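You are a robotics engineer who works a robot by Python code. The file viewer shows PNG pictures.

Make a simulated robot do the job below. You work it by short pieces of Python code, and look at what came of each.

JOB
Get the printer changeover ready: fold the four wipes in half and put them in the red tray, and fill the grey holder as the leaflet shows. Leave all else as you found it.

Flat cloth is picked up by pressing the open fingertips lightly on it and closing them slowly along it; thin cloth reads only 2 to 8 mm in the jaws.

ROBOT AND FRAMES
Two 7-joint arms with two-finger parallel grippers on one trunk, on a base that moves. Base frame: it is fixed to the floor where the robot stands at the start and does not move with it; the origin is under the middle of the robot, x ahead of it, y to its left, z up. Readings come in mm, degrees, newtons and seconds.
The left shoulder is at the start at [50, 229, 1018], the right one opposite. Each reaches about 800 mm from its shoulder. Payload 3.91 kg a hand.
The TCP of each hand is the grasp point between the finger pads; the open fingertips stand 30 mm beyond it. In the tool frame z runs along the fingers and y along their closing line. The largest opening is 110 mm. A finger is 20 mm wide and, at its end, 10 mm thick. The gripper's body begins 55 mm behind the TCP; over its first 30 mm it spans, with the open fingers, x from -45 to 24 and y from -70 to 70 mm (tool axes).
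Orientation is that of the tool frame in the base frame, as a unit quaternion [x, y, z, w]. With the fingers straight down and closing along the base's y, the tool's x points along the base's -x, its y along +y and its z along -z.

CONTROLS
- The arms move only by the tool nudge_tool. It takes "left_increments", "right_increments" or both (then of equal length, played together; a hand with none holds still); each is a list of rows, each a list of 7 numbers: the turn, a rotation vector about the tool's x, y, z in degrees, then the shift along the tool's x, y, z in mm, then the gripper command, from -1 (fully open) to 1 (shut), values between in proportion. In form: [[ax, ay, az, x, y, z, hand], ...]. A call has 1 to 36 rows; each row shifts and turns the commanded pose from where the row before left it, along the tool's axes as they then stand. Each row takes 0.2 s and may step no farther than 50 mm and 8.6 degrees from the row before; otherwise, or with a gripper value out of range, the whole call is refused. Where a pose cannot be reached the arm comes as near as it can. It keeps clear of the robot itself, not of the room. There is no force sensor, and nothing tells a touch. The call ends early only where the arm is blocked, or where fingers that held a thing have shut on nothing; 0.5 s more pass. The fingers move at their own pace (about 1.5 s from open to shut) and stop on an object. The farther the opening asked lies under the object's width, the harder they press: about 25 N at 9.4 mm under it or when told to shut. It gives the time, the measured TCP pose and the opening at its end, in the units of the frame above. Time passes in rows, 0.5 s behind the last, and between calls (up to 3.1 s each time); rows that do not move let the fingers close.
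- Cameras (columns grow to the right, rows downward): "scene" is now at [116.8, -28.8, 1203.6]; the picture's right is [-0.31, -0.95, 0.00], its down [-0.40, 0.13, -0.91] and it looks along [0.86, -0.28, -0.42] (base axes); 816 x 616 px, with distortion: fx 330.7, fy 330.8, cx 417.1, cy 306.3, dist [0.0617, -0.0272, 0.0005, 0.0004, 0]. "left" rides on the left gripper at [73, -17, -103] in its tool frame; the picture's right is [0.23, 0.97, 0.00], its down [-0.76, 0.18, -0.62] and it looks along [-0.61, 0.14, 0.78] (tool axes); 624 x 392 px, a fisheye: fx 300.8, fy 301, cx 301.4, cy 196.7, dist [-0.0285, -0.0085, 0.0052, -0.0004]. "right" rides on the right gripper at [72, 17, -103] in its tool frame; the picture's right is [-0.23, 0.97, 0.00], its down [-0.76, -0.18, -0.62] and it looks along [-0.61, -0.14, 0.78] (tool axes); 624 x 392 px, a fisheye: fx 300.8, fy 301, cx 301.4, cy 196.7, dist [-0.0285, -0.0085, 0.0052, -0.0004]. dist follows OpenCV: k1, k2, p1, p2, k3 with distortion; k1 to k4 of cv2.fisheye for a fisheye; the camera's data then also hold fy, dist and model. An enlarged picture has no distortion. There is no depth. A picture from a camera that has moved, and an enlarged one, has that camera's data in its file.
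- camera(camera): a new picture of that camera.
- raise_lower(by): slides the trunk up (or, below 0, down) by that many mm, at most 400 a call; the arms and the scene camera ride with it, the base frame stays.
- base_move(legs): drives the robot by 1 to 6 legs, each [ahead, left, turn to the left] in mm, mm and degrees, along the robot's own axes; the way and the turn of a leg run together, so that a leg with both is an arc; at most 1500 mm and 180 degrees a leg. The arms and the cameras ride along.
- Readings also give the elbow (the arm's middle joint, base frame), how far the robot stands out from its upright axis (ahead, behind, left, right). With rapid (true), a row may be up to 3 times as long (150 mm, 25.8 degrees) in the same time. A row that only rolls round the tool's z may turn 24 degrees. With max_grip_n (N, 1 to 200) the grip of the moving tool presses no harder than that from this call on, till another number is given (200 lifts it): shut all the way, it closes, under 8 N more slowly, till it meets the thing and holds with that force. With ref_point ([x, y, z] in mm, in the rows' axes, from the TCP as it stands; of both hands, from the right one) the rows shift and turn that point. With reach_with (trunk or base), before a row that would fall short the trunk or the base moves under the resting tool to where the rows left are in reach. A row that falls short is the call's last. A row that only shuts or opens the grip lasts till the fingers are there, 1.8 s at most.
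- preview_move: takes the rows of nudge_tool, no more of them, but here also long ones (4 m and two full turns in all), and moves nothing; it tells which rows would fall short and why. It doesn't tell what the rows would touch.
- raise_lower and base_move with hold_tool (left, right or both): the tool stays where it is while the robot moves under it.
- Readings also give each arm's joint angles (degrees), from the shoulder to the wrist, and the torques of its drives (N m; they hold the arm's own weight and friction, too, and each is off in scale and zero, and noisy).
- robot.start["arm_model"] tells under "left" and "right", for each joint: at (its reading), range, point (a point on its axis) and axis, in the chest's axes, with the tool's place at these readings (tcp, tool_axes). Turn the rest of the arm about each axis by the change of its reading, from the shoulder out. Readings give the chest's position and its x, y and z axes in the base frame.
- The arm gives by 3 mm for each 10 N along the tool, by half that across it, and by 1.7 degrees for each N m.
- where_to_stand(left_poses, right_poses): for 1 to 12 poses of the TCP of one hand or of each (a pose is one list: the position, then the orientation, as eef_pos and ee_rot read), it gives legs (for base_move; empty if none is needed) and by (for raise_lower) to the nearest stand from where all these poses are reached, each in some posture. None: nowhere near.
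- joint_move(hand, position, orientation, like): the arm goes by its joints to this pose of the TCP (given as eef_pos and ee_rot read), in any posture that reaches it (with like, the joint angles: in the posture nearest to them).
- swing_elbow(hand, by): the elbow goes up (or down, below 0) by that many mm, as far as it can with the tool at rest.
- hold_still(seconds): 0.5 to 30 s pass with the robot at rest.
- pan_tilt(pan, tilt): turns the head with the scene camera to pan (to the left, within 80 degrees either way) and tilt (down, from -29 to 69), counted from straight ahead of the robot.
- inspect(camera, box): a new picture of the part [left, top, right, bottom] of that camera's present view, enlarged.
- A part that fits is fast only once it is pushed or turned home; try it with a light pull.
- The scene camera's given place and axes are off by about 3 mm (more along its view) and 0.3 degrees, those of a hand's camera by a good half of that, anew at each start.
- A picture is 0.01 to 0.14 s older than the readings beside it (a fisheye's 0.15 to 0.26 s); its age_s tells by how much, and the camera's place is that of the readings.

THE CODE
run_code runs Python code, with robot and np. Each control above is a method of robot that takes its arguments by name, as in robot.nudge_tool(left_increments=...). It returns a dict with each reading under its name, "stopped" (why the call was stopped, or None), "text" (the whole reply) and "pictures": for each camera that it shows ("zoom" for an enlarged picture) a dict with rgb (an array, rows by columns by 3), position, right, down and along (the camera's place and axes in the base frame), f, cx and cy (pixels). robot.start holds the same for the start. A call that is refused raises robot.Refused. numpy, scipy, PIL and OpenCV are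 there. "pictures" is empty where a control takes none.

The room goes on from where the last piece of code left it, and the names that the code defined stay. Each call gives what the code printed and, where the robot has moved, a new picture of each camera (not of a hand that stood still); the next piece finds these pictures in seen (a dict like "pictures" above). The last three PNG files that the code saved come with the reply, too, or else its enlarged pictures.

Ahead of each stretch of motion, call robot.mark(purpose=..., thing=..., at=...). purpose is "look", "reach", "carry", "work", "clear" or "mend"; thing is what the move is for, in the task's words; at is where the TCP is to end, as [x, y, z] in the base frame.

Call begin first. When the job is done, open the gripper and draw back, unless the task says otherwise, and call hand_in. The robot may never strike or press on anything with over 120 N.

Request:
begin()

```text
The code runs in /workdir/runs/start0.
clock: 0.0
left_eef_pos: [408.5, -79.2, 1058.5]
left_ee_rot: [-0.003, 1.0, -0.001, 0.003]
left_finger_gap: 110.0
left_joint angles: [124.9, -2.0, -93.0, 69.1, -56.0, 98.2, -107.0]
left_joint torques: [12.92, 4.17, 5.04, -4.64, -0.14, 0.18, -0.05]
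left_elbow: [304.0, 198.0, 1194.1]
right_eef_pos: [356.4, -429.4, 1088.4]
right_ee_rot: [0.0, 1.0, -0.003, 0.004]
right_finger_gap: 110.0
right_joint angles: [0.3, 125.7, 17.0, 93.2, 127.2, -101.8, 12.7]
right_joint torques: [6.65, 8.95, 4.68, -2.87, 0.05, -0.01, 0.0]
right_elbow: [68.2, -477.0, 1204.1]
trunk travel left (down, up): [-238.0, 265.0]
robot x, y, heading: [1.4, -1.8, 0.2]
stands out: [450.0, 300.0, 300.0, 550.0]
chest position: [0.0, -0.1, 1017.7]
chest axes: [[1.0, 0.0, 0.0], [0.0, 1.0, 0.0], [0.0, 0.0, 1.0]]
head pan, tilt: [-18.2, 25.0]
at 0 s; pictures: scene, right, left
```

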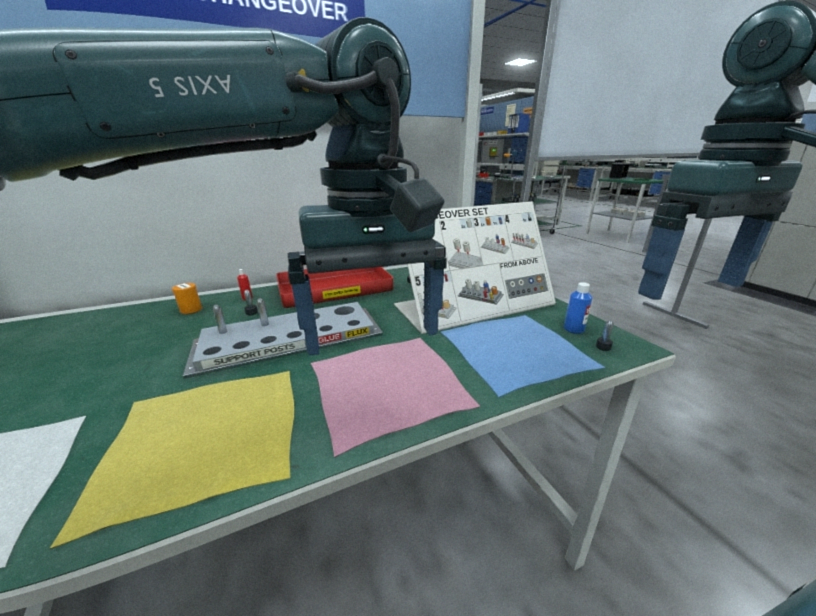

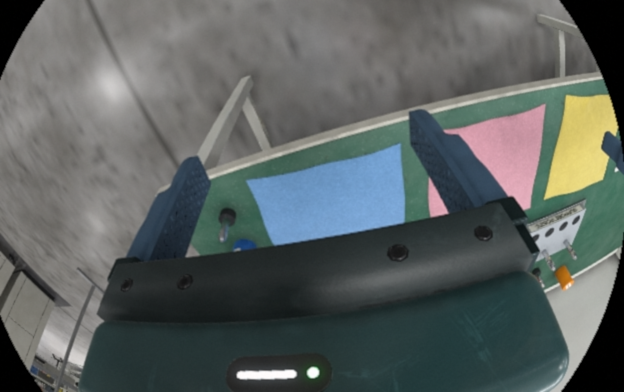

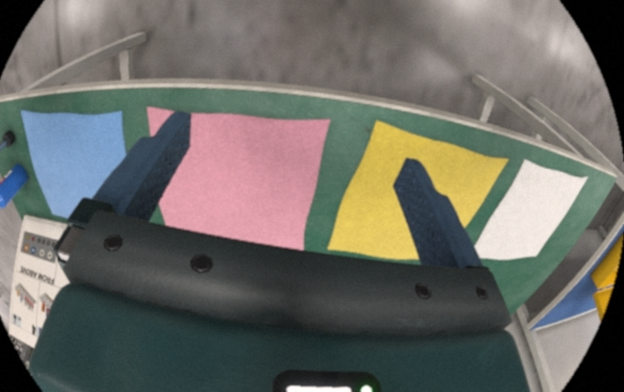

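```python
from PIL import Image
import json
print(robot.start.keys())
print(robot.start['arm_model'])
def save(p,name):
    Image.fromarray(p['rgb']).save(name)
r=robot.inspect(camera='scene',box=[400,190,570,340]); save(r['pictures']['zoom'],'a.png')
print({k:v for k,v in r['pictures']['zoom'].items() if k!='rgb'}, r['pictures']['zoom']['rgb'].shape)
r=robot.inspect(camera='scene',box=[160,250,410,390]); save(r['pictures']['zoom'],'b.png')
r=robot.inspect(camera='scene',box=[520,260,680,380]); save(r['pictures']['zoom'],'c.png')
print({k:v for k,v in robot.start['pictures']['scene'].items() if k!='rgb'})
```

```text
dict_keys(['stopped', 'text', 'clock', 'left_eef_pos', 'left_ee_rot', 'left_finger_gap', 'left_joint angles', 'left_joint torques', 'left_elbow', 'right_eef_pos', 'right_ee_rot', 'right_finger_gap', 'right_joint angles', 'right_joint torques', 'right_elbow', 'trunk travel left (down, up)', 'robot x, y, heading', 'stands out', 'chest position', 'chest axes', 'head pan, tilt', 'pictures', 'arm_model'])
{'left': {'at': [124.92, -2.02, -92.97, 69.05, -56.02, 98.17, -107.03], 'range': [[-66.0, 170.0], [-23.0, 147.0], [-147.0, 147.0], [2.0, 144.0], [-164.0, 164.0], [-115.0, 115.0], [-172.0, 172.0]], 'point': [[50.0, 164.6, 0.0], [50.0, 229.0, 0.0], [126.2, 225.7, 53.2], [304.1, 198.1, 176.1], [347.5, 113.9, 201.2], [407.4, -78.8, 231.0], [407.7, -79.0, 176.0]], 'axis': [[0.0, -1.0, 0.0], [-0.5724, 0.0, 0.82], [-0.8195, 0.0353, -0.572], [0.5731, 0.0517, -0.8178], [-0.2936, 0.9447, -0.146], [0.9547, 0.2974, 0.0044], [-0.0053, 0.0024, 1.0]], 'slides': [False, False, False, False, False, False, False], 'tcp': [408.5, -79.3, 41.0], 'tool_axes': [[-1.0, -0.0048, -0.0053], [-0.0048, 1.0, -0.0024], [0.0053, -0.0024, -1.0]]}, 'right': {'at': [0.32, 125.73, 17.05, 93.22, 127.18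, -101.82, 12.7], 'range': [[-66.0, 170.0], [-23.0, 147.0], [-147.0, 147.0], [2.0, 144.0], [-164.0, 164.0], [-115.0, 115.0], [-172.0, 172.0]], 'point': [[50.0, -164.6, 0.0], [50.0, -229.0, 0.0], [49.7, -304.5, 54.3], [68.1, -477.2, 185.9], [160.6, -472.4, 218.0], [355.1, -428.3, 260.9], [355.5, -428.6, 205.9]], 'axis': [[0.0, -1.0, 0.0], [-1.0, 0.0, -0.0057], [-0.0033, -0.8118, 0.584], [-0.2976, 0.5583, 0.7744], [0.9534, 0.2166, 0.2102], [0.2199, -0.9755, 0.0075], [0.0069, -0.0061, -1.0]], 'slides': [False, False, False, False, False, False, False], 'tcp': [356.4, -429.4, 70.9], 'tool_axes': [[-1.0, -0.0001, -0.0069], [-0.0001, 1.0, -0.0061], [0.0069, -0.0061, -1.0]]}}
{'position': array([ 116.8,  -28.8, 1203.6]), 'right': array([-0.3118, -0.9501,  0.    ]), 'down': array([-0.4015,  0.1318, -0.9063]), 'along': array([ 0.8611, -0.2826, -0.4226]), 'f': 1357.2, 'cx': 133.2, 'cy': 473.9, 'age_s': 0.022} (612, 816, 3)
{'position': array([ 116.8,  -28.8, 1203.6]), 'right': array([-0.3118, -0.9501,  0.    ]), 'down': array([-0.4015,  0.1318, -0.9063]), 'along': array([ 0.8611, -0.2826, -0.4226]), 'f': 330.7, 'cx': 417.1, 'cy': 306.3, 'fy': 330.8, 'dist': array([ 0.0617, -0.0272,  0.0005,  0.0004,  0.    ]), 'model': 'radial', 'age_s': 0.022}
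at 0 s; pictures: a.png, b.png, c.png
```

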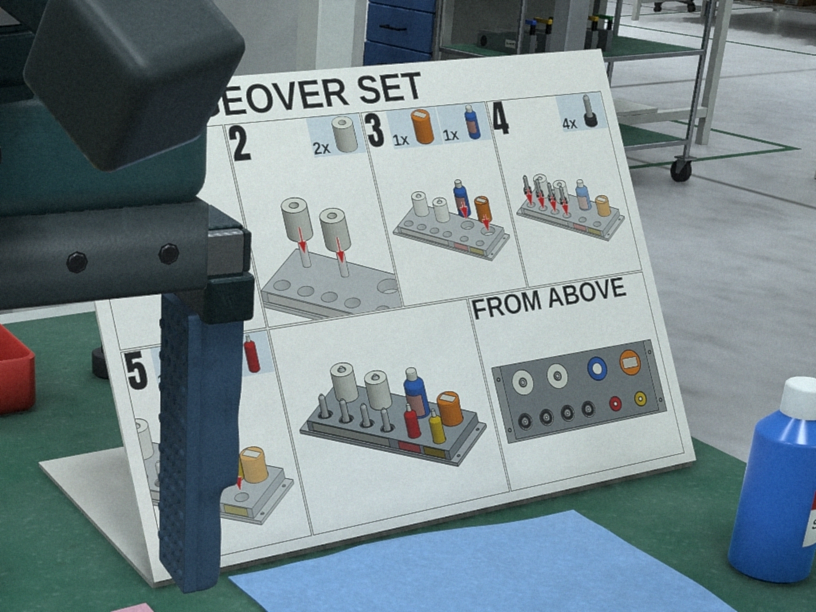

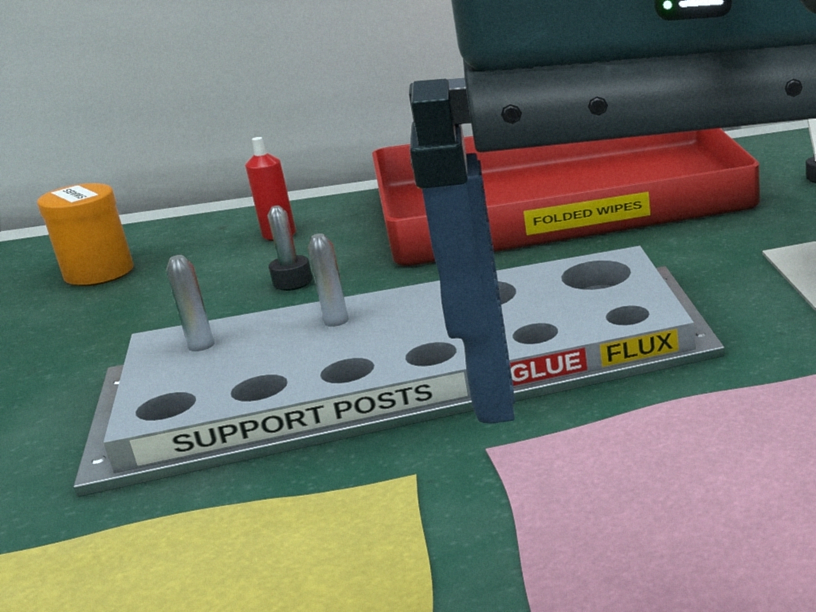

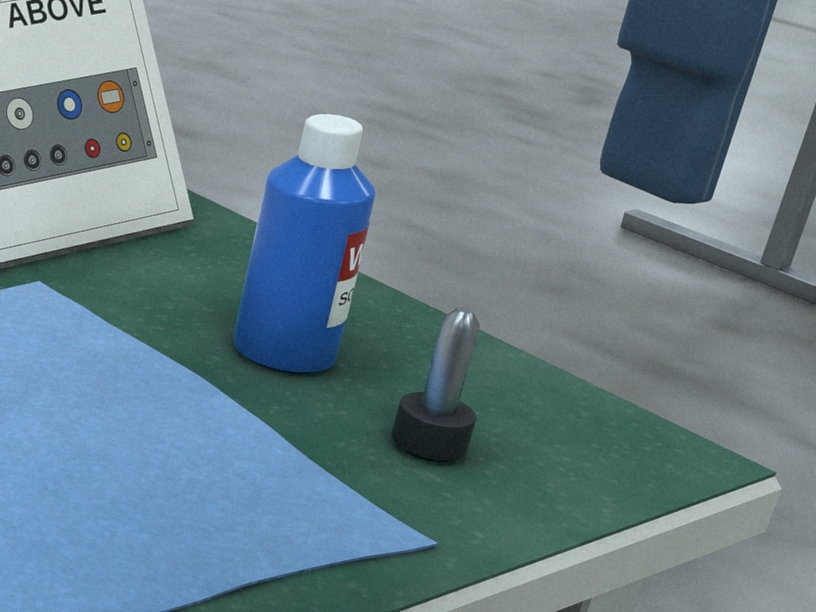

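```python
r=robot.inspect(camera='scene',box=[440,210,550,290]); save(r['pictures']['zoom'],'a.png')
r=robot.inspect(camera='scene',box=[440,255,560,325]); save(r['pictures']['zoom'],'b.png')
P0=robot.start['pictures']
robot.mark(purpose='look',thing='parts on the bench',at=[408.5,-79.2,1058.5])
r=robot.pan_tilt(pan=22,tilt=35)
print(r['text'])
```

```text
clock: 1.5
left_eef_pos: [408.5, -79.2, 1058.5]
left_ee_rot: [-0.003, 1.0, -0.001, 0.003]
left_finger_gap: 110.0
left_joint angles: [124.9, -2.0, -93.0, 69.1, -56.0, 98.2, -107.0]
left_joint torques: [12.69, 4.19, 4.85, -4.97, -0.07, 0.2, 0.01]
left_elbow: [304.0, 198.0, 1194.1]
right_eef_pos: [356.4, -429.4, 1088.4]
right_ee_rot: [0.0, 1.0, -0.003, 0.003]
right_finger_gap: 110.0
right_joint angles: [0.3, 125.7, 17.0, 93.2, 127.2, -101.8, 12.7]
right_joint torques: [6.69, 9.15, 4.72, -2.85, 0.06, -0.03, -0.01]
right_elbow: [68.2, -477.0, 1204.1]
trunk travel left (down, up): [-238.0, 265.0]
robot x, y, heading: [1.4, -1.8, 0.2]
stands out: [450.0, 300.0, 300.0, 550.0]
chest position: [0.0, -0.1, 1017.7]
chest axes: [[1.0, 0.0, 0.0], [0.0, 1.0, 0.0], [0.0, 0.0, 1.0]]
head pan, tilt: [22.0, 35.1]
at 1 s; pictures: scene, a.png, b.png
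```

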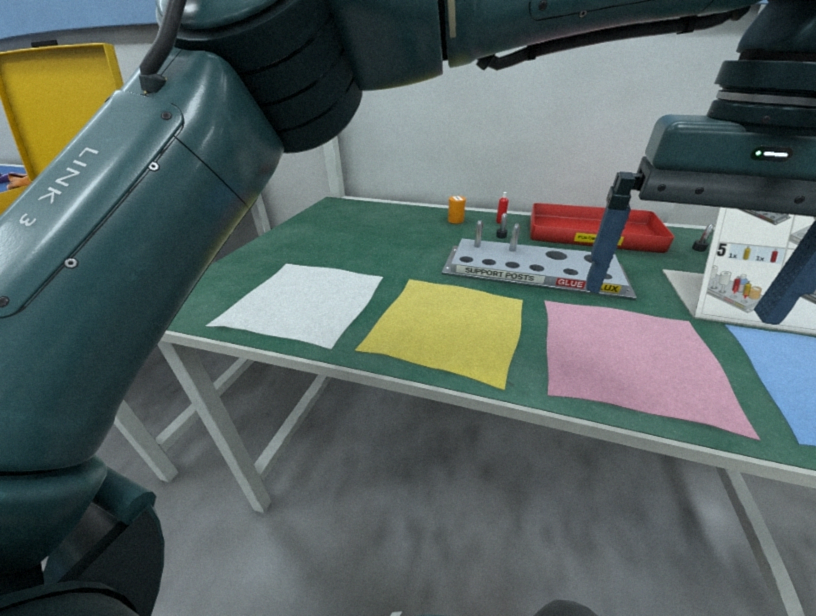

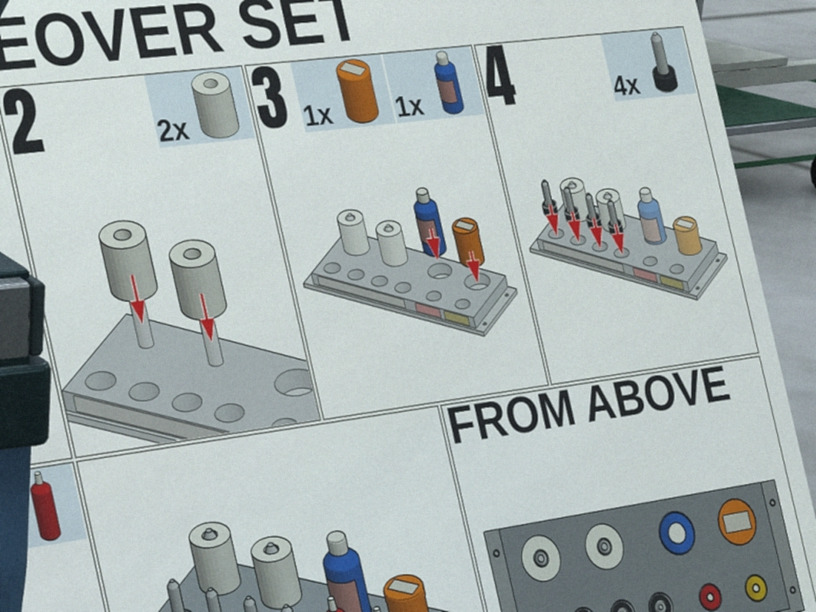

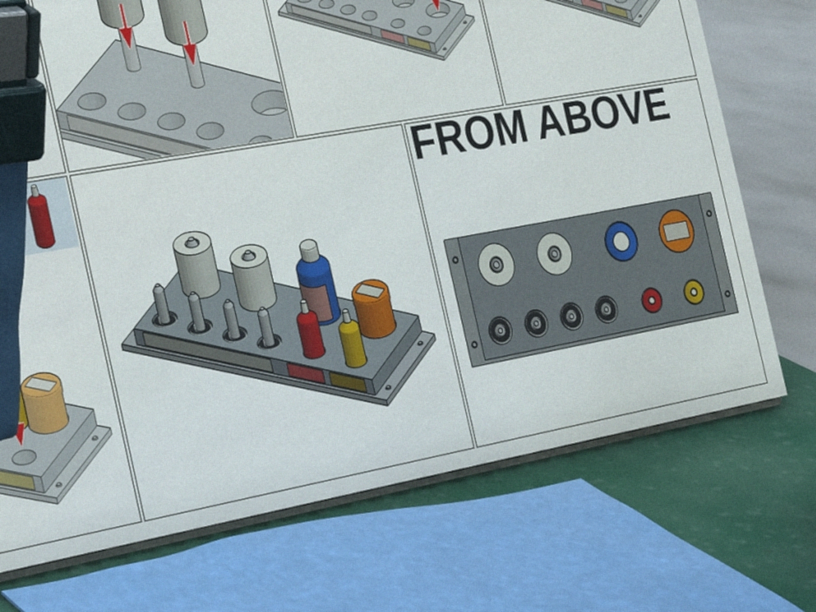

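```python
P1=seen
r=robot.inspect(camera='scene',box=[680,190,816,330]); save(r['pictures']['zoom'],'a.png')
r=robot.inspect(camera='scene',box=[420,170,690,310]); save(r['pictures']['zoom'],'b.png'); Z1=r['pictures']['zoom']
r=robot.pan_tilt(pan=70,tilt=25)
```

```text
at 3 s; pictures: scene, a.png, b.png
```

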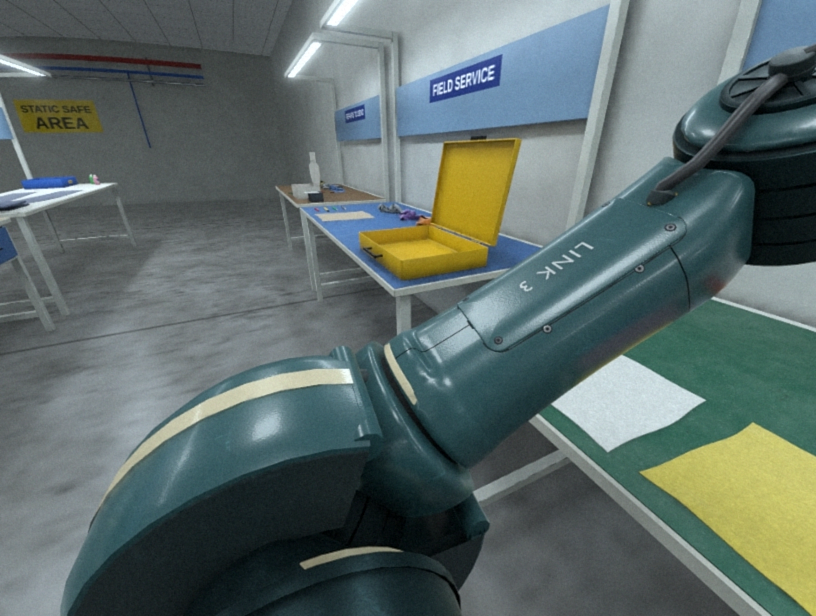

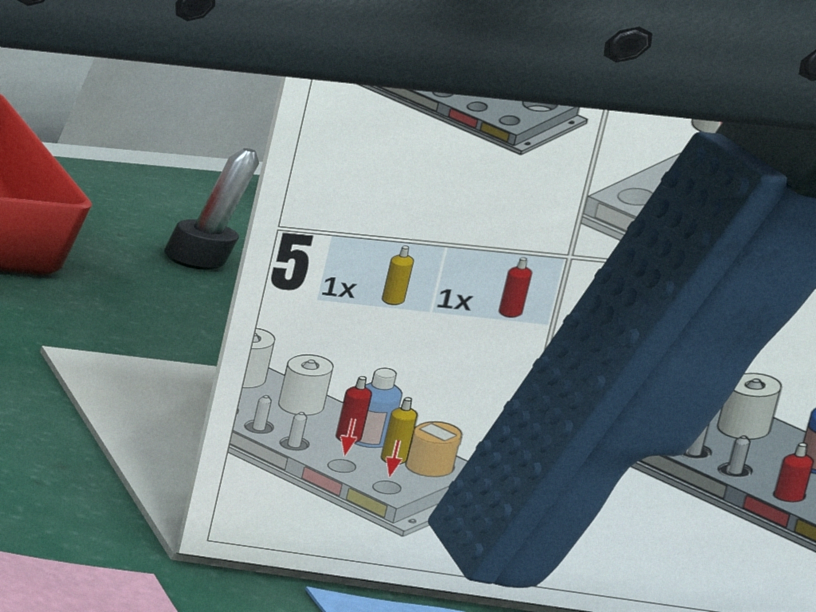

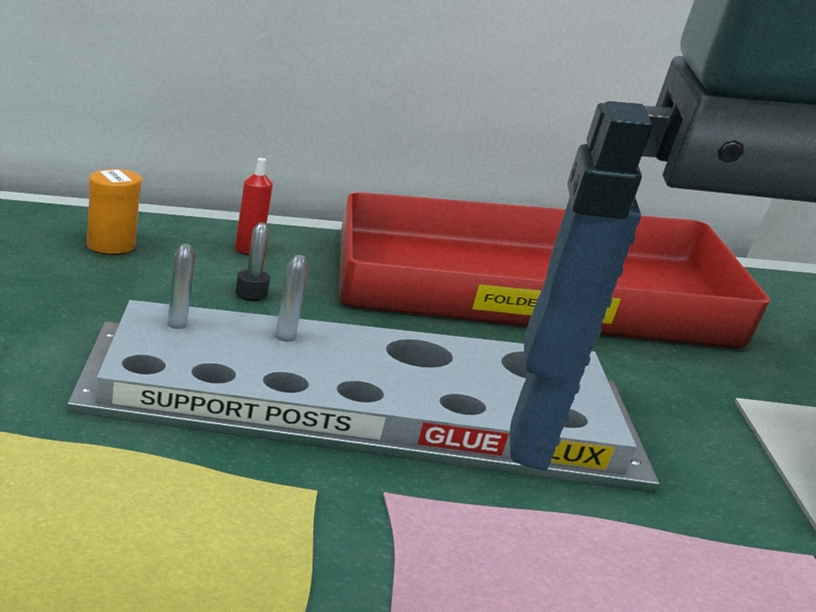

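```python
import cv2
from scipy.spatial.transform import Rotation as R
np.set_printoptions(precision=1,suppress=True,linewidth=150)
def Kmat(p): return np.array([[p['f'],0,p['cx']],[0,p.get('fy',p['f']),p['cy']],[0,0,1.]])
def Rcam(p):
    M=np.array([p['right'],p['down'],p['along']],float).T
    u,s,v=np.linalg.svd(M); return u@v
def ray(p,uv):
    uv=np.array(uv,float).reshape(-1,1,2); K=Kmat(p)
    if 'dist' in p and p['dist'] is not None:
        d=np.array(p['dist'],float)
        if len(d)==4: n=cv2.fisheye.undistortPoints(uv,K,d)
        else: n=cv2.undistortPoints(uv,K,d)
    else: n=cv2.undistortPoints(uv,K,None)
    n=n.reshape(-1,2); v=np.c_[n,np.ones(len(n))]@Rcam(p).T
    v/=np.linalg.norm(v,axis=1)[:,None]
    return v
def onz(p,uv,z):
    v=ray(p,uv); o=np.array(p['position'],float)
    out=o+v*((z-o[2])/v[:,2])[:,None]
    return out[0] if len(out)==1 else out
def proj(p,X):
    X=np.array(X,float).reshape(-1,3); c=(X-np.array(p['position']))@Rcam(p); K=Kmat(p)
    if 'dist' in p and p['dist'] is not None:
        d=np.array(p['dist'],float)
        if len(d)==4: uv,_=cv2.fisheye.projectPoints(c.reshape(-1,1,3),np.zeros(3),np.zeros(3),K,d)
        else: uv,_=cv2.projectPoints(c,np.zeros(3),np.zeros(3),K,d)
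    else: uv,_=cv2.projectPoints(c,np.zeros(3),np.zeros(3),K,None)
    uv=uv.reshape(-1,2)
    return uv[0] if len(uv)==1 else uv
def tri(*obs):
    A=np.zeros((3,3));b=np.zeros(3);L=[]
    for p,uv in obs:
        v=ray(p,uv)[0];o=np.array(p['position'],float);M=np.eye(3)-np.outer(v,v);A+=M;b+=M@o;L.append((M,o))
    X=np.linalg.solve(A,b)
    return X,[round(float(np.linalg.norm(M@(X-o))),1) for M,o in L]
S0=P0['scene'];L0=P0['left'];R0=P0['right'];S1=P1['scene']
print('blue near right',tri((S0,(604,368)),(R0,(247,180)),(L0,(21,111))))
print('blue near left',tri((S0,(499,396)),(R0,(400,144)),(L0,(122,111))))
print('pink near right',tri((S0,(479,406)),(L0,(147,107)),(S1,(760,438))))
print('pink near left',tri((S0,(335,455)),(R0,(546,104)),(L0,(330,120)),(S1,(548,395))))
print('yel near right',tri((S0,(290,478)),(R0,(567,95)),(L0,(376,121)),(S1,(505,389))))
print('yel near left',tri((S0,(51,547)),(L0,(508,159)),(S1,(356,350))))
print('yel far right',tri((S0,(290,371)),(R0,(545,198)),(L0,(328,249)),(S1,(523,299))))
print('white near right',tri((L0,(525,159)),(S1,(332,349))))
print('white near left',tri((L0,(587,178)),(S1,(206,325))))
for k in P0: print(k,{a:b for a,b in P0[k].items() if a!='rgb'})
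```

```text
blue near right (array([ 534. , -561. ,  807.8]), [2.7, 1.5, 4.1])
blue near left (array([ 519.8, -315.7,  806.7]), [0.6, 0.2, 0.6])
pink near right (array([ 510.1, -271.4,  805. ]), [1.2, 2.6, 1.5])
pink near left (array([481.9, -23.5, 804.5]), [2.3, 1.0, 0.5, 1.9])
yel near right (array([466.2,  35.9, 804.9]), [0.5, 1.5, 0.7, 1.7])
yel near left (array([454. , 280.5, 809.6]), [0.9, 1.0, 0.9])
yel far right (array([713. ,  42. , 808.3]), [1.7, 4.0, 1.8, 2.9])
white near right (array([440.9, 319.5, 809.6]), [0.5, 0.5])
white near left (array([413.9, 569. , 806.6]), [1.1, 1.1])
scene {'position': array([ 116.8,  -28.8, 1203.6]), 'right': array([-0.3, -1. ,  0. ]), 'down': array([-0.4,  0.1, -0.9]), 'along': array([ 0.9, -0.3, -0.4]), 'f': 330.7, 'cx': 417.1, 'cy': 306.3, 'fy': 330.8, 'dist': array([ 0.1, -0. ,  0. ,  0. ,  0. ]), 'model': 'radial', 'age_s': 0.022}
right {'position': array([ 283.6, -411.5, 1191.5]), 'right': array([ 0.2,  1. , -0. ]), 'down': array([ 0.8, -0.2,  0.6]), 'along': array([ 0.6, -0.1, -0.8]), 'f': 300.8, 'cx': 301.4, 'cy': 196.7, 'fy': 301.0, 'dist': array([-0., -0.,  0., -0.]), 'model': 'fisheye', 'age_s': 0.181}
left {'position': array([ 334.9,  -95.9, 1162. ]), 'right': array([-0.2,  1. , -0. ]), 'down': array([0.8, 0.2, 0.6]), 'along': array([ 0.6,  0.1, -0.8]), 'f': 300.8, 'cx': 301.4, 'cy': 196.7, 'fy': 301.0, 'dist': array([-0., -0.,  0., -0.]), 'model': 'fisheye', 'age_s': 0.198}
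at 3 s; pictures: none, as the robot has not moved
```

```python
np.set_printoptions(precision=2,suppress=True,linewidth=150)
def ortho(p,z,xr=(350,1200),yr=(-750,750),s=1.0,grid=100):
    xs=np.arange(xr[1],xr[0],-s);ys=np.arange(yr[1],yr[0],-s)
    Y,X=np.meshgrid(ys,xs);P=np.c_[X.ravel(),Y.ravel(),np.full(X.size,z)]
    uv=proj(p,P).reshape(X.shape+(2,)).astype(np.float32)
    c=((P-np.array(p['position']))@Rcam(p)); ok=(c[:,2]/np.linalg.norm(c,axis=1)>(0.05 if p.get('model')=='fisheye' else 0.5)).reshape(X.shape)
    im=cv2.remap(p['rgb'],uv[...,0],uv[...,1],cv2.INTER_CUBIC); im[~ok]=0
    im=np.ascontiguousarray(im)
    if grid:
        ov=im.copy()
        for x in np.arange(np.ceil(xr[0]/grid)*grid,xr[1],grid):
            r_=int(round((xr[1]-x)/s));cv2.line(ov,(0,r_),(im.shape[1],r_),(255,255,255),1);cv2.putText(im,str(int(x)),(2,r_-2),0,0.4,(255,255,0),1);cv2.putText(ov,str(int(x)),(2,r_-2),0,0.4,(255,255,0),1)
        for y in np.arange(np.ceil(yr[0]/grid)*grid,yr[1],grid):
            c_=int(round((yr[1]-y)/s));cv2.line(ov,(c_,0),(c_,im.shape[0]),(255,255,255),1);cv2.putText(im,str(int(y)),(c_+2,12),0,0.4,(255,255,0),1);cv2.putText(ov,str(int(y)),(c_+2,12),0,0.4,(255,255,0),1)
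        im=cv2.addWeighted(im,0.7,ov,0.3,0)
    return im
def sv(im,n): Image.fromarray(im).save(n)
sv(ortho(S0,805,s=1.25),'a.png');sv(ortho(S1,805,s=1.25),'b.png');sv(ortho(L0,805,s=1.25),'c.png')
```

```text
at 3 s; pictures: a.png, b.png, c.png
```

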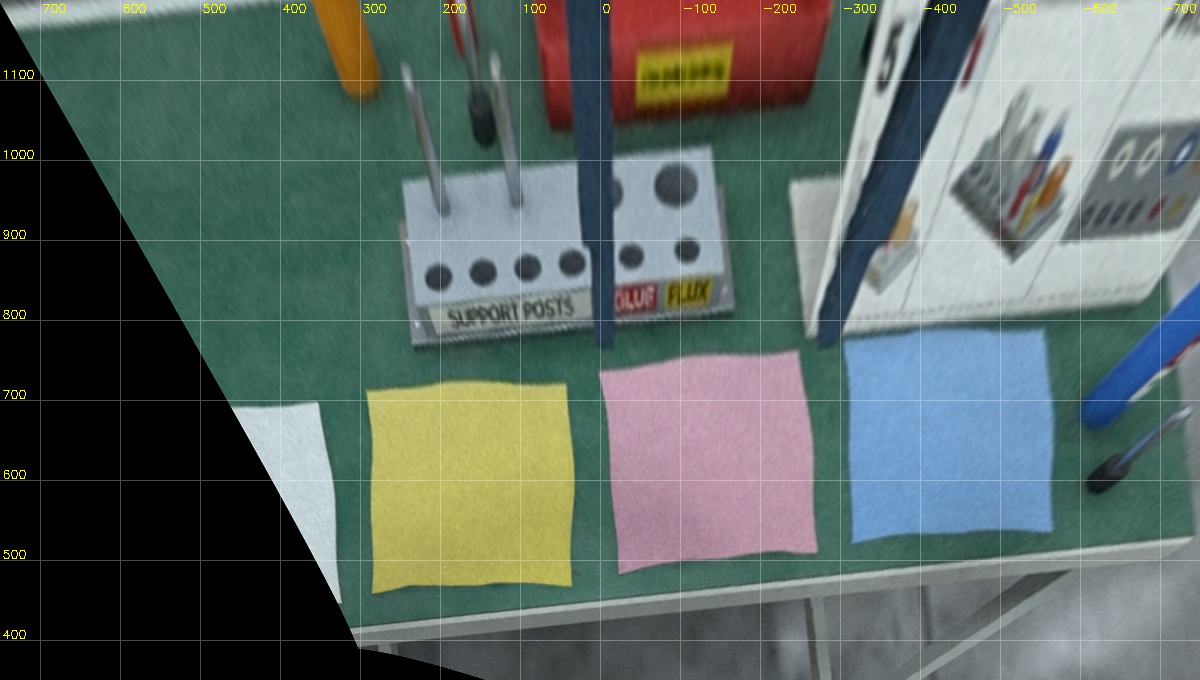

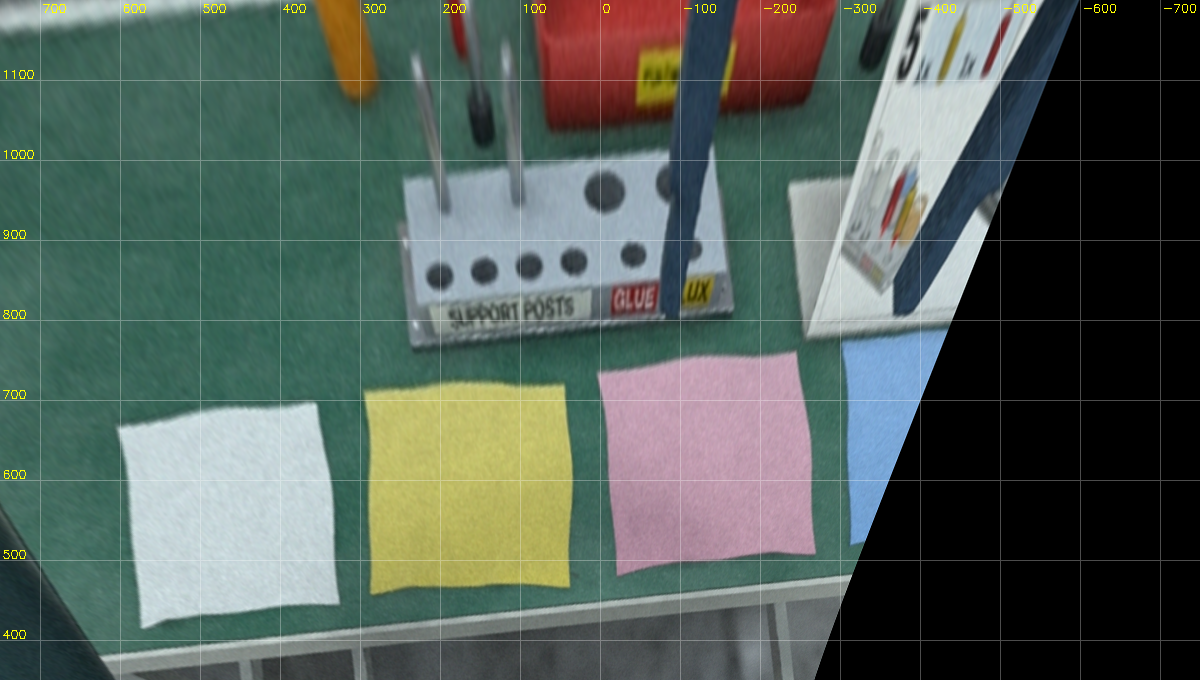

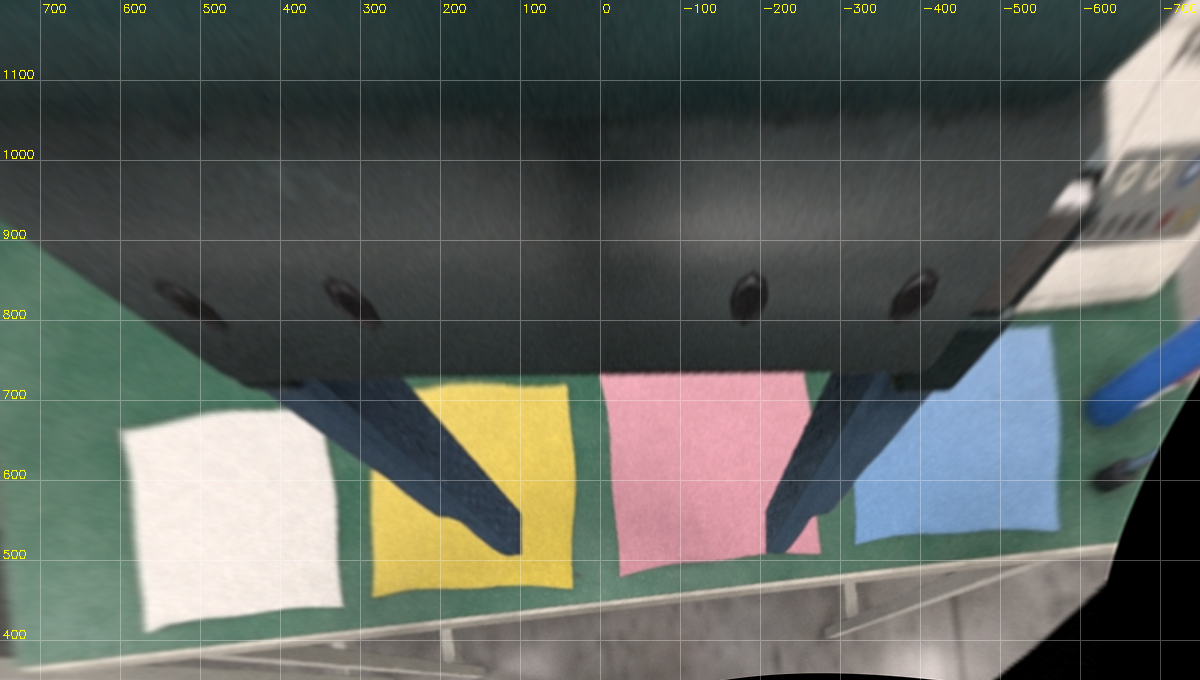

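```python
S2=seen['scene']
r=robot.pan_tilt(pan=0,tilt=69)
S3=robot.camera(camera='scene')['pictures']['scene']
print({a:b for a,b in S3.items() if a!='rgb'})
q=R.from_euler('y',180-40,degrees=True).as_quat()
print(q)
print(robot.where_to_stand(left_poses=[[1080,0,850,*q]],right_poses=[[1100,-200,850,*q]]))
print(robot.where_to_stand(left_poses=[[1120,0,850,0,1,0,0]],right_poses=[[1140,-200,850,0,1,0,0]]))
```

```text
{'position': array([  85.2,    0. , 1144.1]), 'right': array([ 0., -1.,  0.]), 'down': array([-0.93, -0.  , -0.36]), 'along': array([ 0.36,  0.  , -0.93]), 'f': 330.7, 'cx': 417.1, 'cy': 306.3, 'fy': 330.8, 'dist': array([ 0.06, -0.03,  0.  ,  0.  ,  0.  ]), 'model': 'radial', 'age_s': 0.044}
[0.   0.94 0.   0.34]
{'stopped': None, 'text': 'legs: None\nby: None', 'legs': None, 'by': None, 'pictures': {}}
{'stopped': None, 'text': 'legs: None\nby: None', 'legs': None, 'by': None, 'pictures': {}}
at 5 s; pictures: scene
```

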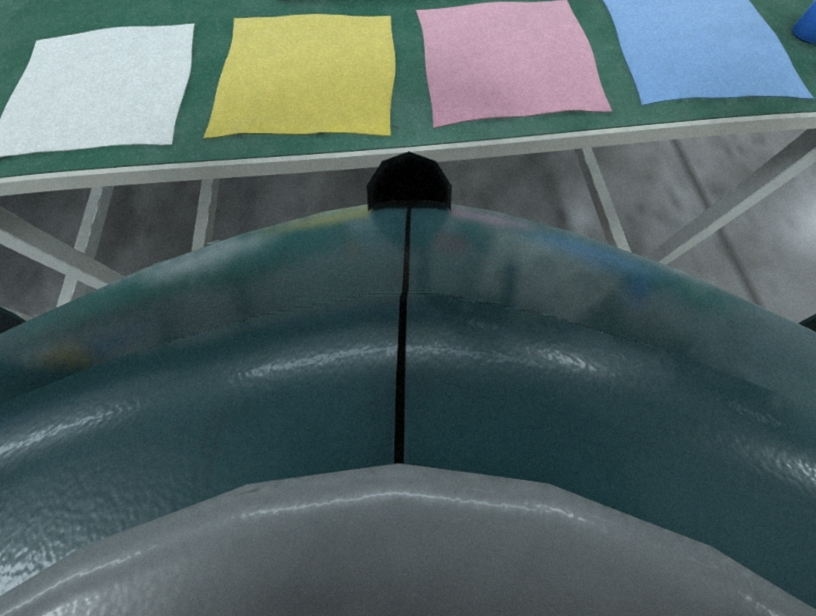

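```python
def Q(yaw=0,tilt=0,roll=0):
    # fingers down; tilt>0: fingers point forward along heading yaw; roll about tool z
    return (R.from_euler('z',yaw,degrees=True)*R.from_euler('y',180-tilt,degrees=True)*R.from_euler('z',roll,degrees=True))
import time
for x in [700,800,850,900,950,1000,1050,1100,1150]:
  for t in [0,45,70]:
    t0=time.time();r=robot.where_to_stand(left_poses=[[x,100,850,*Q(0,t).as_quat()]])
    print(x,t,r['legs'],r['by'],round(time.time()-t0,1))
```

```text
700 0 [[225.0, 0.0, 0.0]] 0.0 0.1
700 45 [[75.0, 0.0, 0.0]] 0.0 0.1
700 70 [] -100.0 0.1
800 0 [[300.0, 0.0, 0.0]] 0.0 0.2
800 45 [[150.0, 0.0, 0.0]] 0.0 0.1
800 70 [[150.0, 0.0, 0.0]] 0.0 0.1
850 0 [[225.0, 0.0, 0.0], [0.0, 0.0, -30.0]] 0.0 0.2
850 45 [[225.0, 0.0, 0.0]] 0.0 0.1
850 70 [[150.0, -75.0, 0.0]] 0.0 0.1
900 0 [[225.0, 0.0, 0.0], [0.0, 0.0, -60.0]] 0.0 0.2
900 45 [[225.0, -75.0, 0.0]] 0.0 0.1
900 70 [[225.0, 0.0, 0.0]] 0.0 0.1
950 0 [[225.0, 0.0, 0.0], [0.0, 0.0, -60.0]] 0.0 0.2
950 45 [[300.0, 0.0, 0.0]] 0.0 0.2
950 70 [[300.0, 0.0, 0.0]] 0.0 0.1
1000 0 [[300.0, 0.0, 0.0], [0.0, 0.0, -90.0]] -100.0 0.2
1000 45 [[225.0, 0.0, 0.0], [0.0, 0.0, -30.0]] 0.0 0.2
1000 70 [[300.0, -75.0, 0.0]] 0.0 0.2
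1050 0 [[300.0, 0.0, 0.0], [0.0, 0.0, -90.0]] -100.0 0.2
1050 45 [[225.0, 0.0, 0.0], [0.0, 0.0, -60.0]] 0.0 0.2
1050 70 [[225.0, -75.0, 0.0], [0.0, 0.0, -30.0]] -100.0 0.2
1100 0 None None 0.2
1100 45 [[225.0, 0.0, 0.0], [0.0, 0.0, -60.0]] 0.0 0.2
1100 70 [[225.0, 0.0, 0.0], [0.0, 0.0, -60.0]] 0.0 0.2
1150 0 None None 0.2
1150 45 [[300.0, 0.0, 0.0], [0.0, 0.0, -90.0]] -100.0 0.2
1150 70 [[300.0, 0.0, 0.0], [0.0, 0.0, -90.0]] -100.0 0.2
at 5 s; pictures: scene
```

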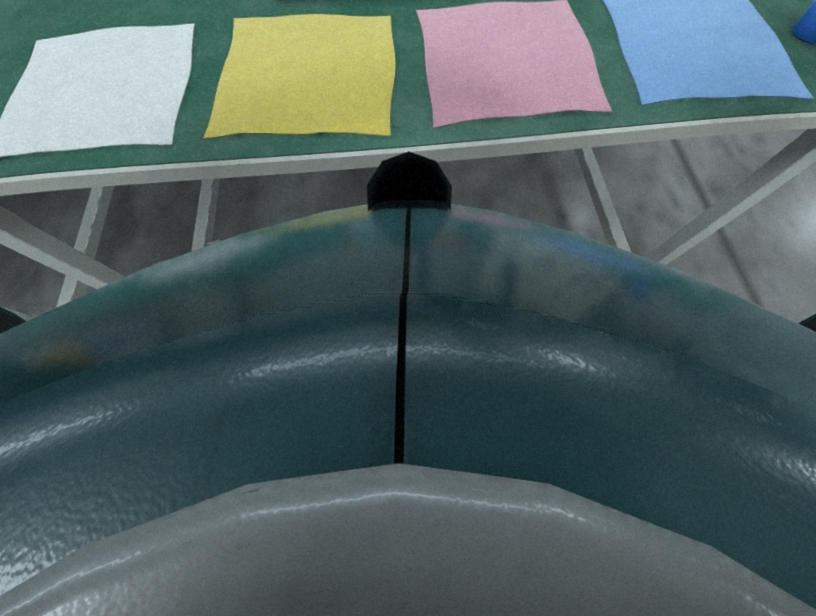

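```python
# front edge of the green top in S0,S1,S3
for p,uvs in [(S0,[(674,355),(400,452),(2,586)]),(S1,[(168,331),(500,401),(814,464)]),(S3,[(2,179),(300,152),(814,113)])]:
    print(onz(p,uvs,805))
print('back',onz(S1,[(327,197),(520,209),(700,228)],805))
# tray from zoom Z1
print('tray bottom',onz(Z1,[(342,303),(750,346)],805))
for h in [35,40,45,50]:
    print(h,onz(Z1,[(341,262),(768,298),(347,193),(709,222)],805+h).round(0).tolist())
res=[]
for y in [-450,-300,-150,0,150,300,450]:
    best=None
    for x in range(860,1120,20):
        q=Q(0,45).as_quat()
        r=robot.where_to_stand(left_poses=[[x,y+229,900,*q]],right_poses=[[x,y-229,900,*q]])
        if r['legs'] is None: break
        best=(x,r['legs'],r['by'])
    print(y,best)
```

```text
[[ 526.89 -737.49  805.  ]
 [ 459.31 -114.91  805.  ]
 [ 423.04  314.68  805.  ]]
[[ 379.28  619.64  805.  ]
 [ 443.12   40.    805.  ]
 [ 491.96 -317.24  805.  ]]
[[ 388.02  521.55  805.  ]
 [ 434.9   154.78  805.  ]
 [ 503.57 -545.33  805.  ]]
back [[1148.25  814.76  805.  ]
 [1281.57  127.97  805.  ]
 [1290.42 -375.84  805.  ]]
tray bottom [[1038.37   64.25  805.  ]
 [1075.73 -262.63  805.  ]]
35 [[1046.0, 73.0, 840.0], [1097.0, -266.0, 840.0], [1245.0, 89.0, 840.0], [1287.0, -249.0, 840.0]]
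40 [[1032.0, 72.0, 845.0], [1083.0, -262.0, 845.0], [1229.0, 88.0, 845.0], [1270.0, -245.0, 845.0]]
45 [[1019.0, 71.0, 850.0], [1068.0, -258.0, 850.0], [1213.0, 87.0, 850.0], [1253.0, -241.0, 850.0]]
50 [[1005.0, 71.0, 855.0], [1054.0, -253.0, 855.0], [1196.0, 87.0, 855.0], [1236.0, -237.0, 855.0]]
-450 (1060, [[300.0, -450.0, 0.0]], 0.0)
-300 (1060, [[300.0, -300.0, 0.0]], 0.0)
-150 (1060, [[300.0, -150.0, 0.0]], 0.0)
0 (1060, [[300.0, 0.0, 0.0]], 0.0)
150 (1040, [[300.0, 75.0, 0.0]], 0.0)
300 (1000, [[300.0, 75.0, 0.0]], 0.0)
450 (980, [[225.0, 375.0, 0.0]], 0.0)
at 5 s; pictures: scene
```

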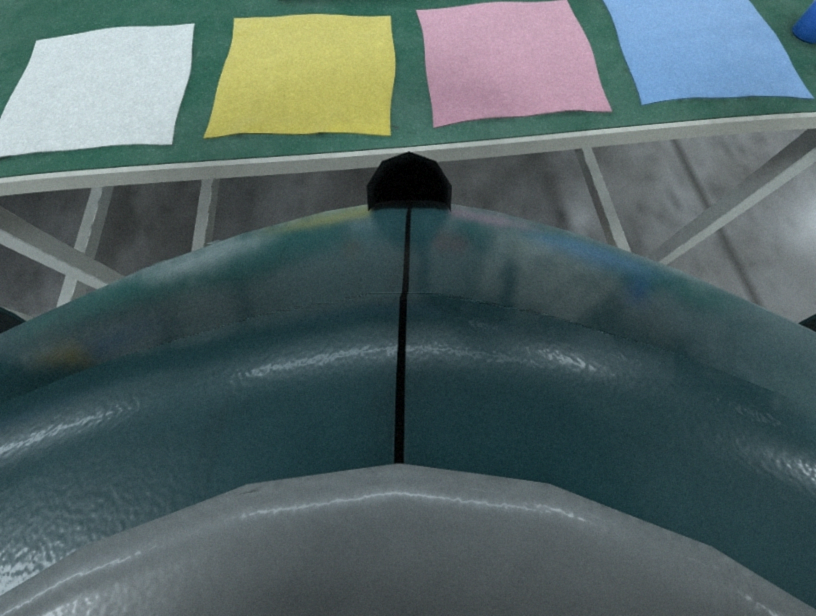

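```python
from scipy.optimize import least_squares
TH=6.15; X0=449.; ZT=805.
RT=R.from_euler('z',TH,degrees=True)
def T(u,v,z): return RT.apply([u,v,0.])+np.array([X0,0,z])
def Ti(P):
    P=np.array(P,float); return RT.inv().apply(P-np.array([X0,0,0]))
AM=robot.start['arm_model']
def fk(h,q):
    m=AM[h]; Rr=np.eye(3); t=np.zeros(3); pts=[]
    for i in range(7):
        a=np.array(m['axis'][i]);a=a/np.linalg.norm(a);p=np.array(m['point'][i])
        pts.append(Rr@p+t)
        Ri=cv2.Rodrigues(a*np.radians(q[i]-m['at'][i]))[0]
        t=Rr@(p-Ri@p)+t; Rr=Rr@Ri
    A=np.array(m['tool_axes']).T
    return Rr@np.array(m['tcp'])+t, Rr@A, np.array(pts)
def chest(stand):
    x,y,hd,z=stand
    return np.array([x,y,z]),R.from_euler('z',hd,degrees=True)
def ik(h,P,Rot,stand,q0,w=0.05,elb=None):
    c,Rc=chest(stand); Pl=Rc.inv().apply(np.array(P)-c); Rl=(Rc.inv()*Rot).as_matrix()
    rg=np.array(AM[h]['range']); lo=rg[:,0]+3;hi=rg[:,1]-3
    q0=np.clip(np.array(q0,float),lo+.1,hi-.1)
    def f(q):
        p,A,pts=fk(h,q)
        e=cv2.Rodrigues(A@Rl.T)[0].ravel()*200
        return np.r_[p-Pl,e,w*(q-q0)]
    s=least_squares(f,q0,bounds=(lo,hi))
    p,A,pts=fk(h,s.x)
    return s.x,np.linalg.norm(s.fun[:6]),Rc.apply(pts)+c
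def QT(yaw=0,tilt=0,roll=0): return Q(TH+yaw,tilt,roll)
for h in ['left','right']:
    print(h,fk(h,np.zeros(7)))
print(QT(0,0,90).as_matrix())
def standT(u,v,hd,z): p=T(u,v,0); return (p[0],p[1],TH+hd,z)
for nm,c in dict(white=[(667,602),(697,354),(445,326),(415,574)],yel=[(711,294),(720,44),(467,37),(459,285)],pink=[(736,2),(761,-246),(508,-270),(483,-22)],blue=[(774,-305),(788,-555),(537,-565),(521,-314)]).items():
    print(nm,Ti(np.c_[c,[805]*4])[:,:2].round(0).tolist())
```

```text
left (array([  50.06,  228.99, -799.99]), array([[-1., -0.,  0.],
       [-0.,  1.,  0.],
       [-0.,  0., -1.]]), array([[  50.  ,  164.6 ,    0.  ],
       [  50.  ,  229.  ,    0.  ],
       [  50.  ,  228.98,  -92.99],
       [  69.96,  228.96, -310.06],
       [  50.05,  228.96, -406.01],
       [  50.03,  228.95, -609.99],
       [  49.96,  228.96, -664.99]]))
right (array([  50.2 , -229.06, -799.96]), array([[-1., -0.,  0.],
       [-0.,  1., -0.],
       [-0., -0., -1.]]), array([[  50.  , -164.6 ,    0.  ],
       [  50.  , -229.  ,    0.  ],
       [  50.02, -228.99,  -93.  ],
       [  70.08, -229.01, -309.98],
       [  50.13, -229.02, -405.96],
       [  50.19, -229.11, -609.95],
       [  50.22, -229.08, -664.96]]))
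[[-0.11  0.99  0.  ]
 [ 0.99  0.11  0.  ]
 [-0.    0.   -1.  ]]
white [[281.0, 575.0], [284.0, 325.0], [31.0, 325.0], [28.0, 574.0]]
yel [[292.0, 264.0], [274.0, 15.0], [22.0, 35.0], [40.0, 282.0]]
pink [[286.0, -29.0], [284.0, -278.0], [30.0, -275.0], [31.0, -26.0]]
blue [[290.0, -338.0], [278.0, -588.0], [27.0, -571.0], [38.0, -320.0]]
at 5 s; pictures: none, as the robot has not moved
```

```python
def ik_all(h,P,Rot,stand,n=40,seed=0):
    rs=np.random.RandomState(seed); rg=np.array(AM[h]['range']); out=[]
    for i in range(n):
        q,e,pts=ik(h,P,Rot,stand,rs.uniform(rg[:,0],rg[:,1]),w=0.003)
        if e<1.0:
            mg=np.min(np.minimum(q-rg[:,0],rg[:,1]-q)); out.append((mg,q,pts[3]))
    out.sort(key=lambda a:-a[0]); return out
st=standT(-340,-152,0,1170)
print(st)
for h,s in [('left',1),('right',-1)]:
    for nm,P,Ro in [('pinch',T(158,-152+s*90,835),QT(0,0,90*s)),('top',T(200,-152+s*90,985),QT(0,15,90*s)),('lay',T(50,-152+s*90,840),QT(0,30,90*s))]:
        print(h,nm)
        for mg,q,el in ik_all(h,P,Ro,st,n=24)[:5]: print('  ',round(mg),q.round(0),Ti(el).round(0))
```

```text
(np.float64(127.24078356045294), np.float64(-187.55001102694908), 6.15, 1170)
left pinch
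   26 [ 63.  22. -76.  81.  65. -89. -34.] [ -26.  176. 1040.]
   24 [  69.   23.  -85.   81. -109.   83.  148.] [ -16.  180. 1065.]
   16 [  52.   18.  -58.   81. -129.   99.  140.] [-48. 155. 992.]
   11 [  46.   14.  -49.   81. -138.  104.  135.] [-61. 136. 968.]
   11 [  46.   13.  -48.   81.   41. -104.  -46.] [-62. 134. 966.]
left top
   19 [ 75.  24. -70.  89.  63. -96. -31.] [  -7.  185. 1102.]
   17 [  93.   26.  -95.   89. -100.   80.  155.] [  -3.  196. 1185.]
   11 [  67.   20.  -58.   89. -127.  104.  144.] [ -13.  168. 1064.]
   8 [  64.   18.  -53.   89.   49. -107.  -38.] [ -16.  157. 1048.]
   8 [  63.   18.  -52.   89.   48. -107.  -39.] [ -16.  155. 1045.]
left lay
   20 [ 37.  32. -70. 123.  17. -95. -16.] [-121.  225.  955.]
   20 [ 35.  31. -68. 123.  16. -95. -18.] [-127.  222.  948.]
   19 [  1.   2. -31. 123. -13. -96. -63.] [-268.   78.  860.]
   17 [  7.  12. -38. 123.  -5. -98. -51.] [-235.  127.  868.]
   17 [ 19.  23. -51. 123.   5. -98. -35.] [-183.  183.  898.]
right pinch
   24 [ 61.  22. -73.  81.  63. -91. -35.] [ -29. -477. 1031.]
   24 [  69.   23.  -85.   81. -109.   84.  148.] [ -16. -484. 1065.]
   16 [  52.   18.  -58.   81. -129.   99.  140.] [ -47. -459.  992.]
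   13 [  48.   15.  -52.   81.   45. -102.  -44.] [ -56. -447.  976.]
   11 [  46.   14.  -49.   81. -138.  104.  135.] [ -61. -440.  969.]
right top
   19 [ 75.  24. -70.  89.  63. -96. -31.] [  -7. -489. 1103.]
   17 [  93.   26.  -95.   89. -100.   80.  155.] [  -3. -499. 1185.]
   16 [ 72.  23. -66.  89.  60. -99. -32.] [  -8. -484. 1089.]
   11 [  67.   20.  -58.   89. -127.  104.  144.] [ -13. -471. 1064.]
   9 [  64.   18.  -53.   89.   49. -106.  -38.] [ -15. -463. 1050.]
right lay
   20 [ 37.  32. -70. 123.  17. -95. -16.] [-121. -529.  955.]
   19 [ 32.  30. -65. 123.  15. -96. -20.] [-134. -522.  941.]
   19 [  1.   2. -31. 123. -13. -96. -63.] [-268. -382.  860.]
   17 [  5.   9. -36. 123.  -8. -98. -55.] [-246. -416.  864.]
   17 [ 19.  23. -51. 123.   5. -98. -35.] [-183. -487.  898.]
at 5 s; pictures: none, as the robot has not moved
```

```python
from scipy.spatial.transform import Slerp
ST=dict(robot.start)
def upd(r):
    global ST
    if 'left_eef_pos' in r: ST=r
    if r.get('stopped'): print('STOPPED:',r['stopped'])
    return r
def pose(h): return np.array(ST[h+'_eef_pos'],float),R.from_quat(ST[h+'_ee_rot'])
def stand():
    x,y,hd=ST['robot x, y, heading']; return (x,y,hd,ST['chest position'][2])
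def gcmd(g): return float(np.clip(1-2*g/110.,-1,1))
GAP={'left':110.,'right':110.}
def show(*hs):
    for h in hs or ('left','right'):
        p,r_=pose(h); z=RT.inv().apply(r_.apply([0,0,1]))
        print(h,'uvz',Ti(p).round(1),'zaxis',z.round(3),'gap',ST[h+'_finger_gap'],'q',ST[h+'_joint angles'],'tq',ST[h+'_joint torques'],'elb',Ti(ST[h+'_elbow']).round(0))
    x,y,hd,z=stand(); print('stand uv',Ti([x,y,0])[:2].round(0),'hd',round(hd-TH,1),'chest z',z,'t',ST['clock'])
def go_base(u,v,hd,**kw):
    x,y,h0,_=stand(); p=T(u,v,0); d=R.from_euler('z',-h0,degrees=True).apply([p[0]-x,p[1]-y,0]); dth=TH+hd-h0
    a=np.radians(dth)
    if abs(a)>1e-3:
        V=np.array([[np.sin(a),-(1-np.cos(a))],[1-np.cos(a),np.sin(a)]])/a; d=np.linalg.solve(V,d[:2])
    return upd(robot.base_move(legs=[[float(d[0]),float(d[1]),float(dth)]],**kw))
robot.mark(purpose='reach',thing='pink wipe',at=T(158,-62,837).tolist())
go_base(-340,-152,0); show()
upd(robot.raise_lower(by=150)); show()
upd(robot.pan_tilt(pan=0,tilt=42))
```

```text
left uvz [  63.8 -232.5 1058.6] zaxis [ 0.01 -0.   -1.  ] gap 110.0 q [124.9, -2.0, -93.0, 69.1, -56.0, 98.2, -107.0] tq [12.86, 4.63, 4.95, -4.74, -0.13, 0.18, -0.03] elb [ -38.   45. 1194.]
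right uvz [   9.  -582.1 1088.6] zaxis [ 0.01 -0.01 -1.  ] gap 110.0 q [0.3, 125.7, 17.0, 93.2, 127.2, -101.8, 12.7] tq [7.05, 8.91, 4.65, -2.71, 0.04, -0.01, -0.01] elb [-280. -628. 1204.]
stand uv [-345. -149.] hd -0.6 chest z 1017.7 t 7.4
left uvz [  64.1 -232.5 1207.7] zaxis [ 0.01 -0.   -1.  ] gap 110.0 q [125.0, -2.0, -93.2, 69.1, -55.8, 98.0, -107.1] tq [13.52, 3.59, 5.06, -5.09, 0.0, 0.28, -0.03] elb [ -38.   45. 1344.]
right uvz [   8.8 -582.8 1237.7] zaxis [ 0.01 -0.01 -1.  ] gap 110.0 q [0.4, 125.7, 16.9, 93.3, 127.2, -101.7, 12.7] tq [6.51, 9.43, 4.98, -3.14, 0.15, -0.12, -0.05] elb [-280. -628. 1353.]
stand uv [-345. -150.] hd -0.6 chest z 1167.1 t 9.8
at 11 s; pictures: scene, right, left
```

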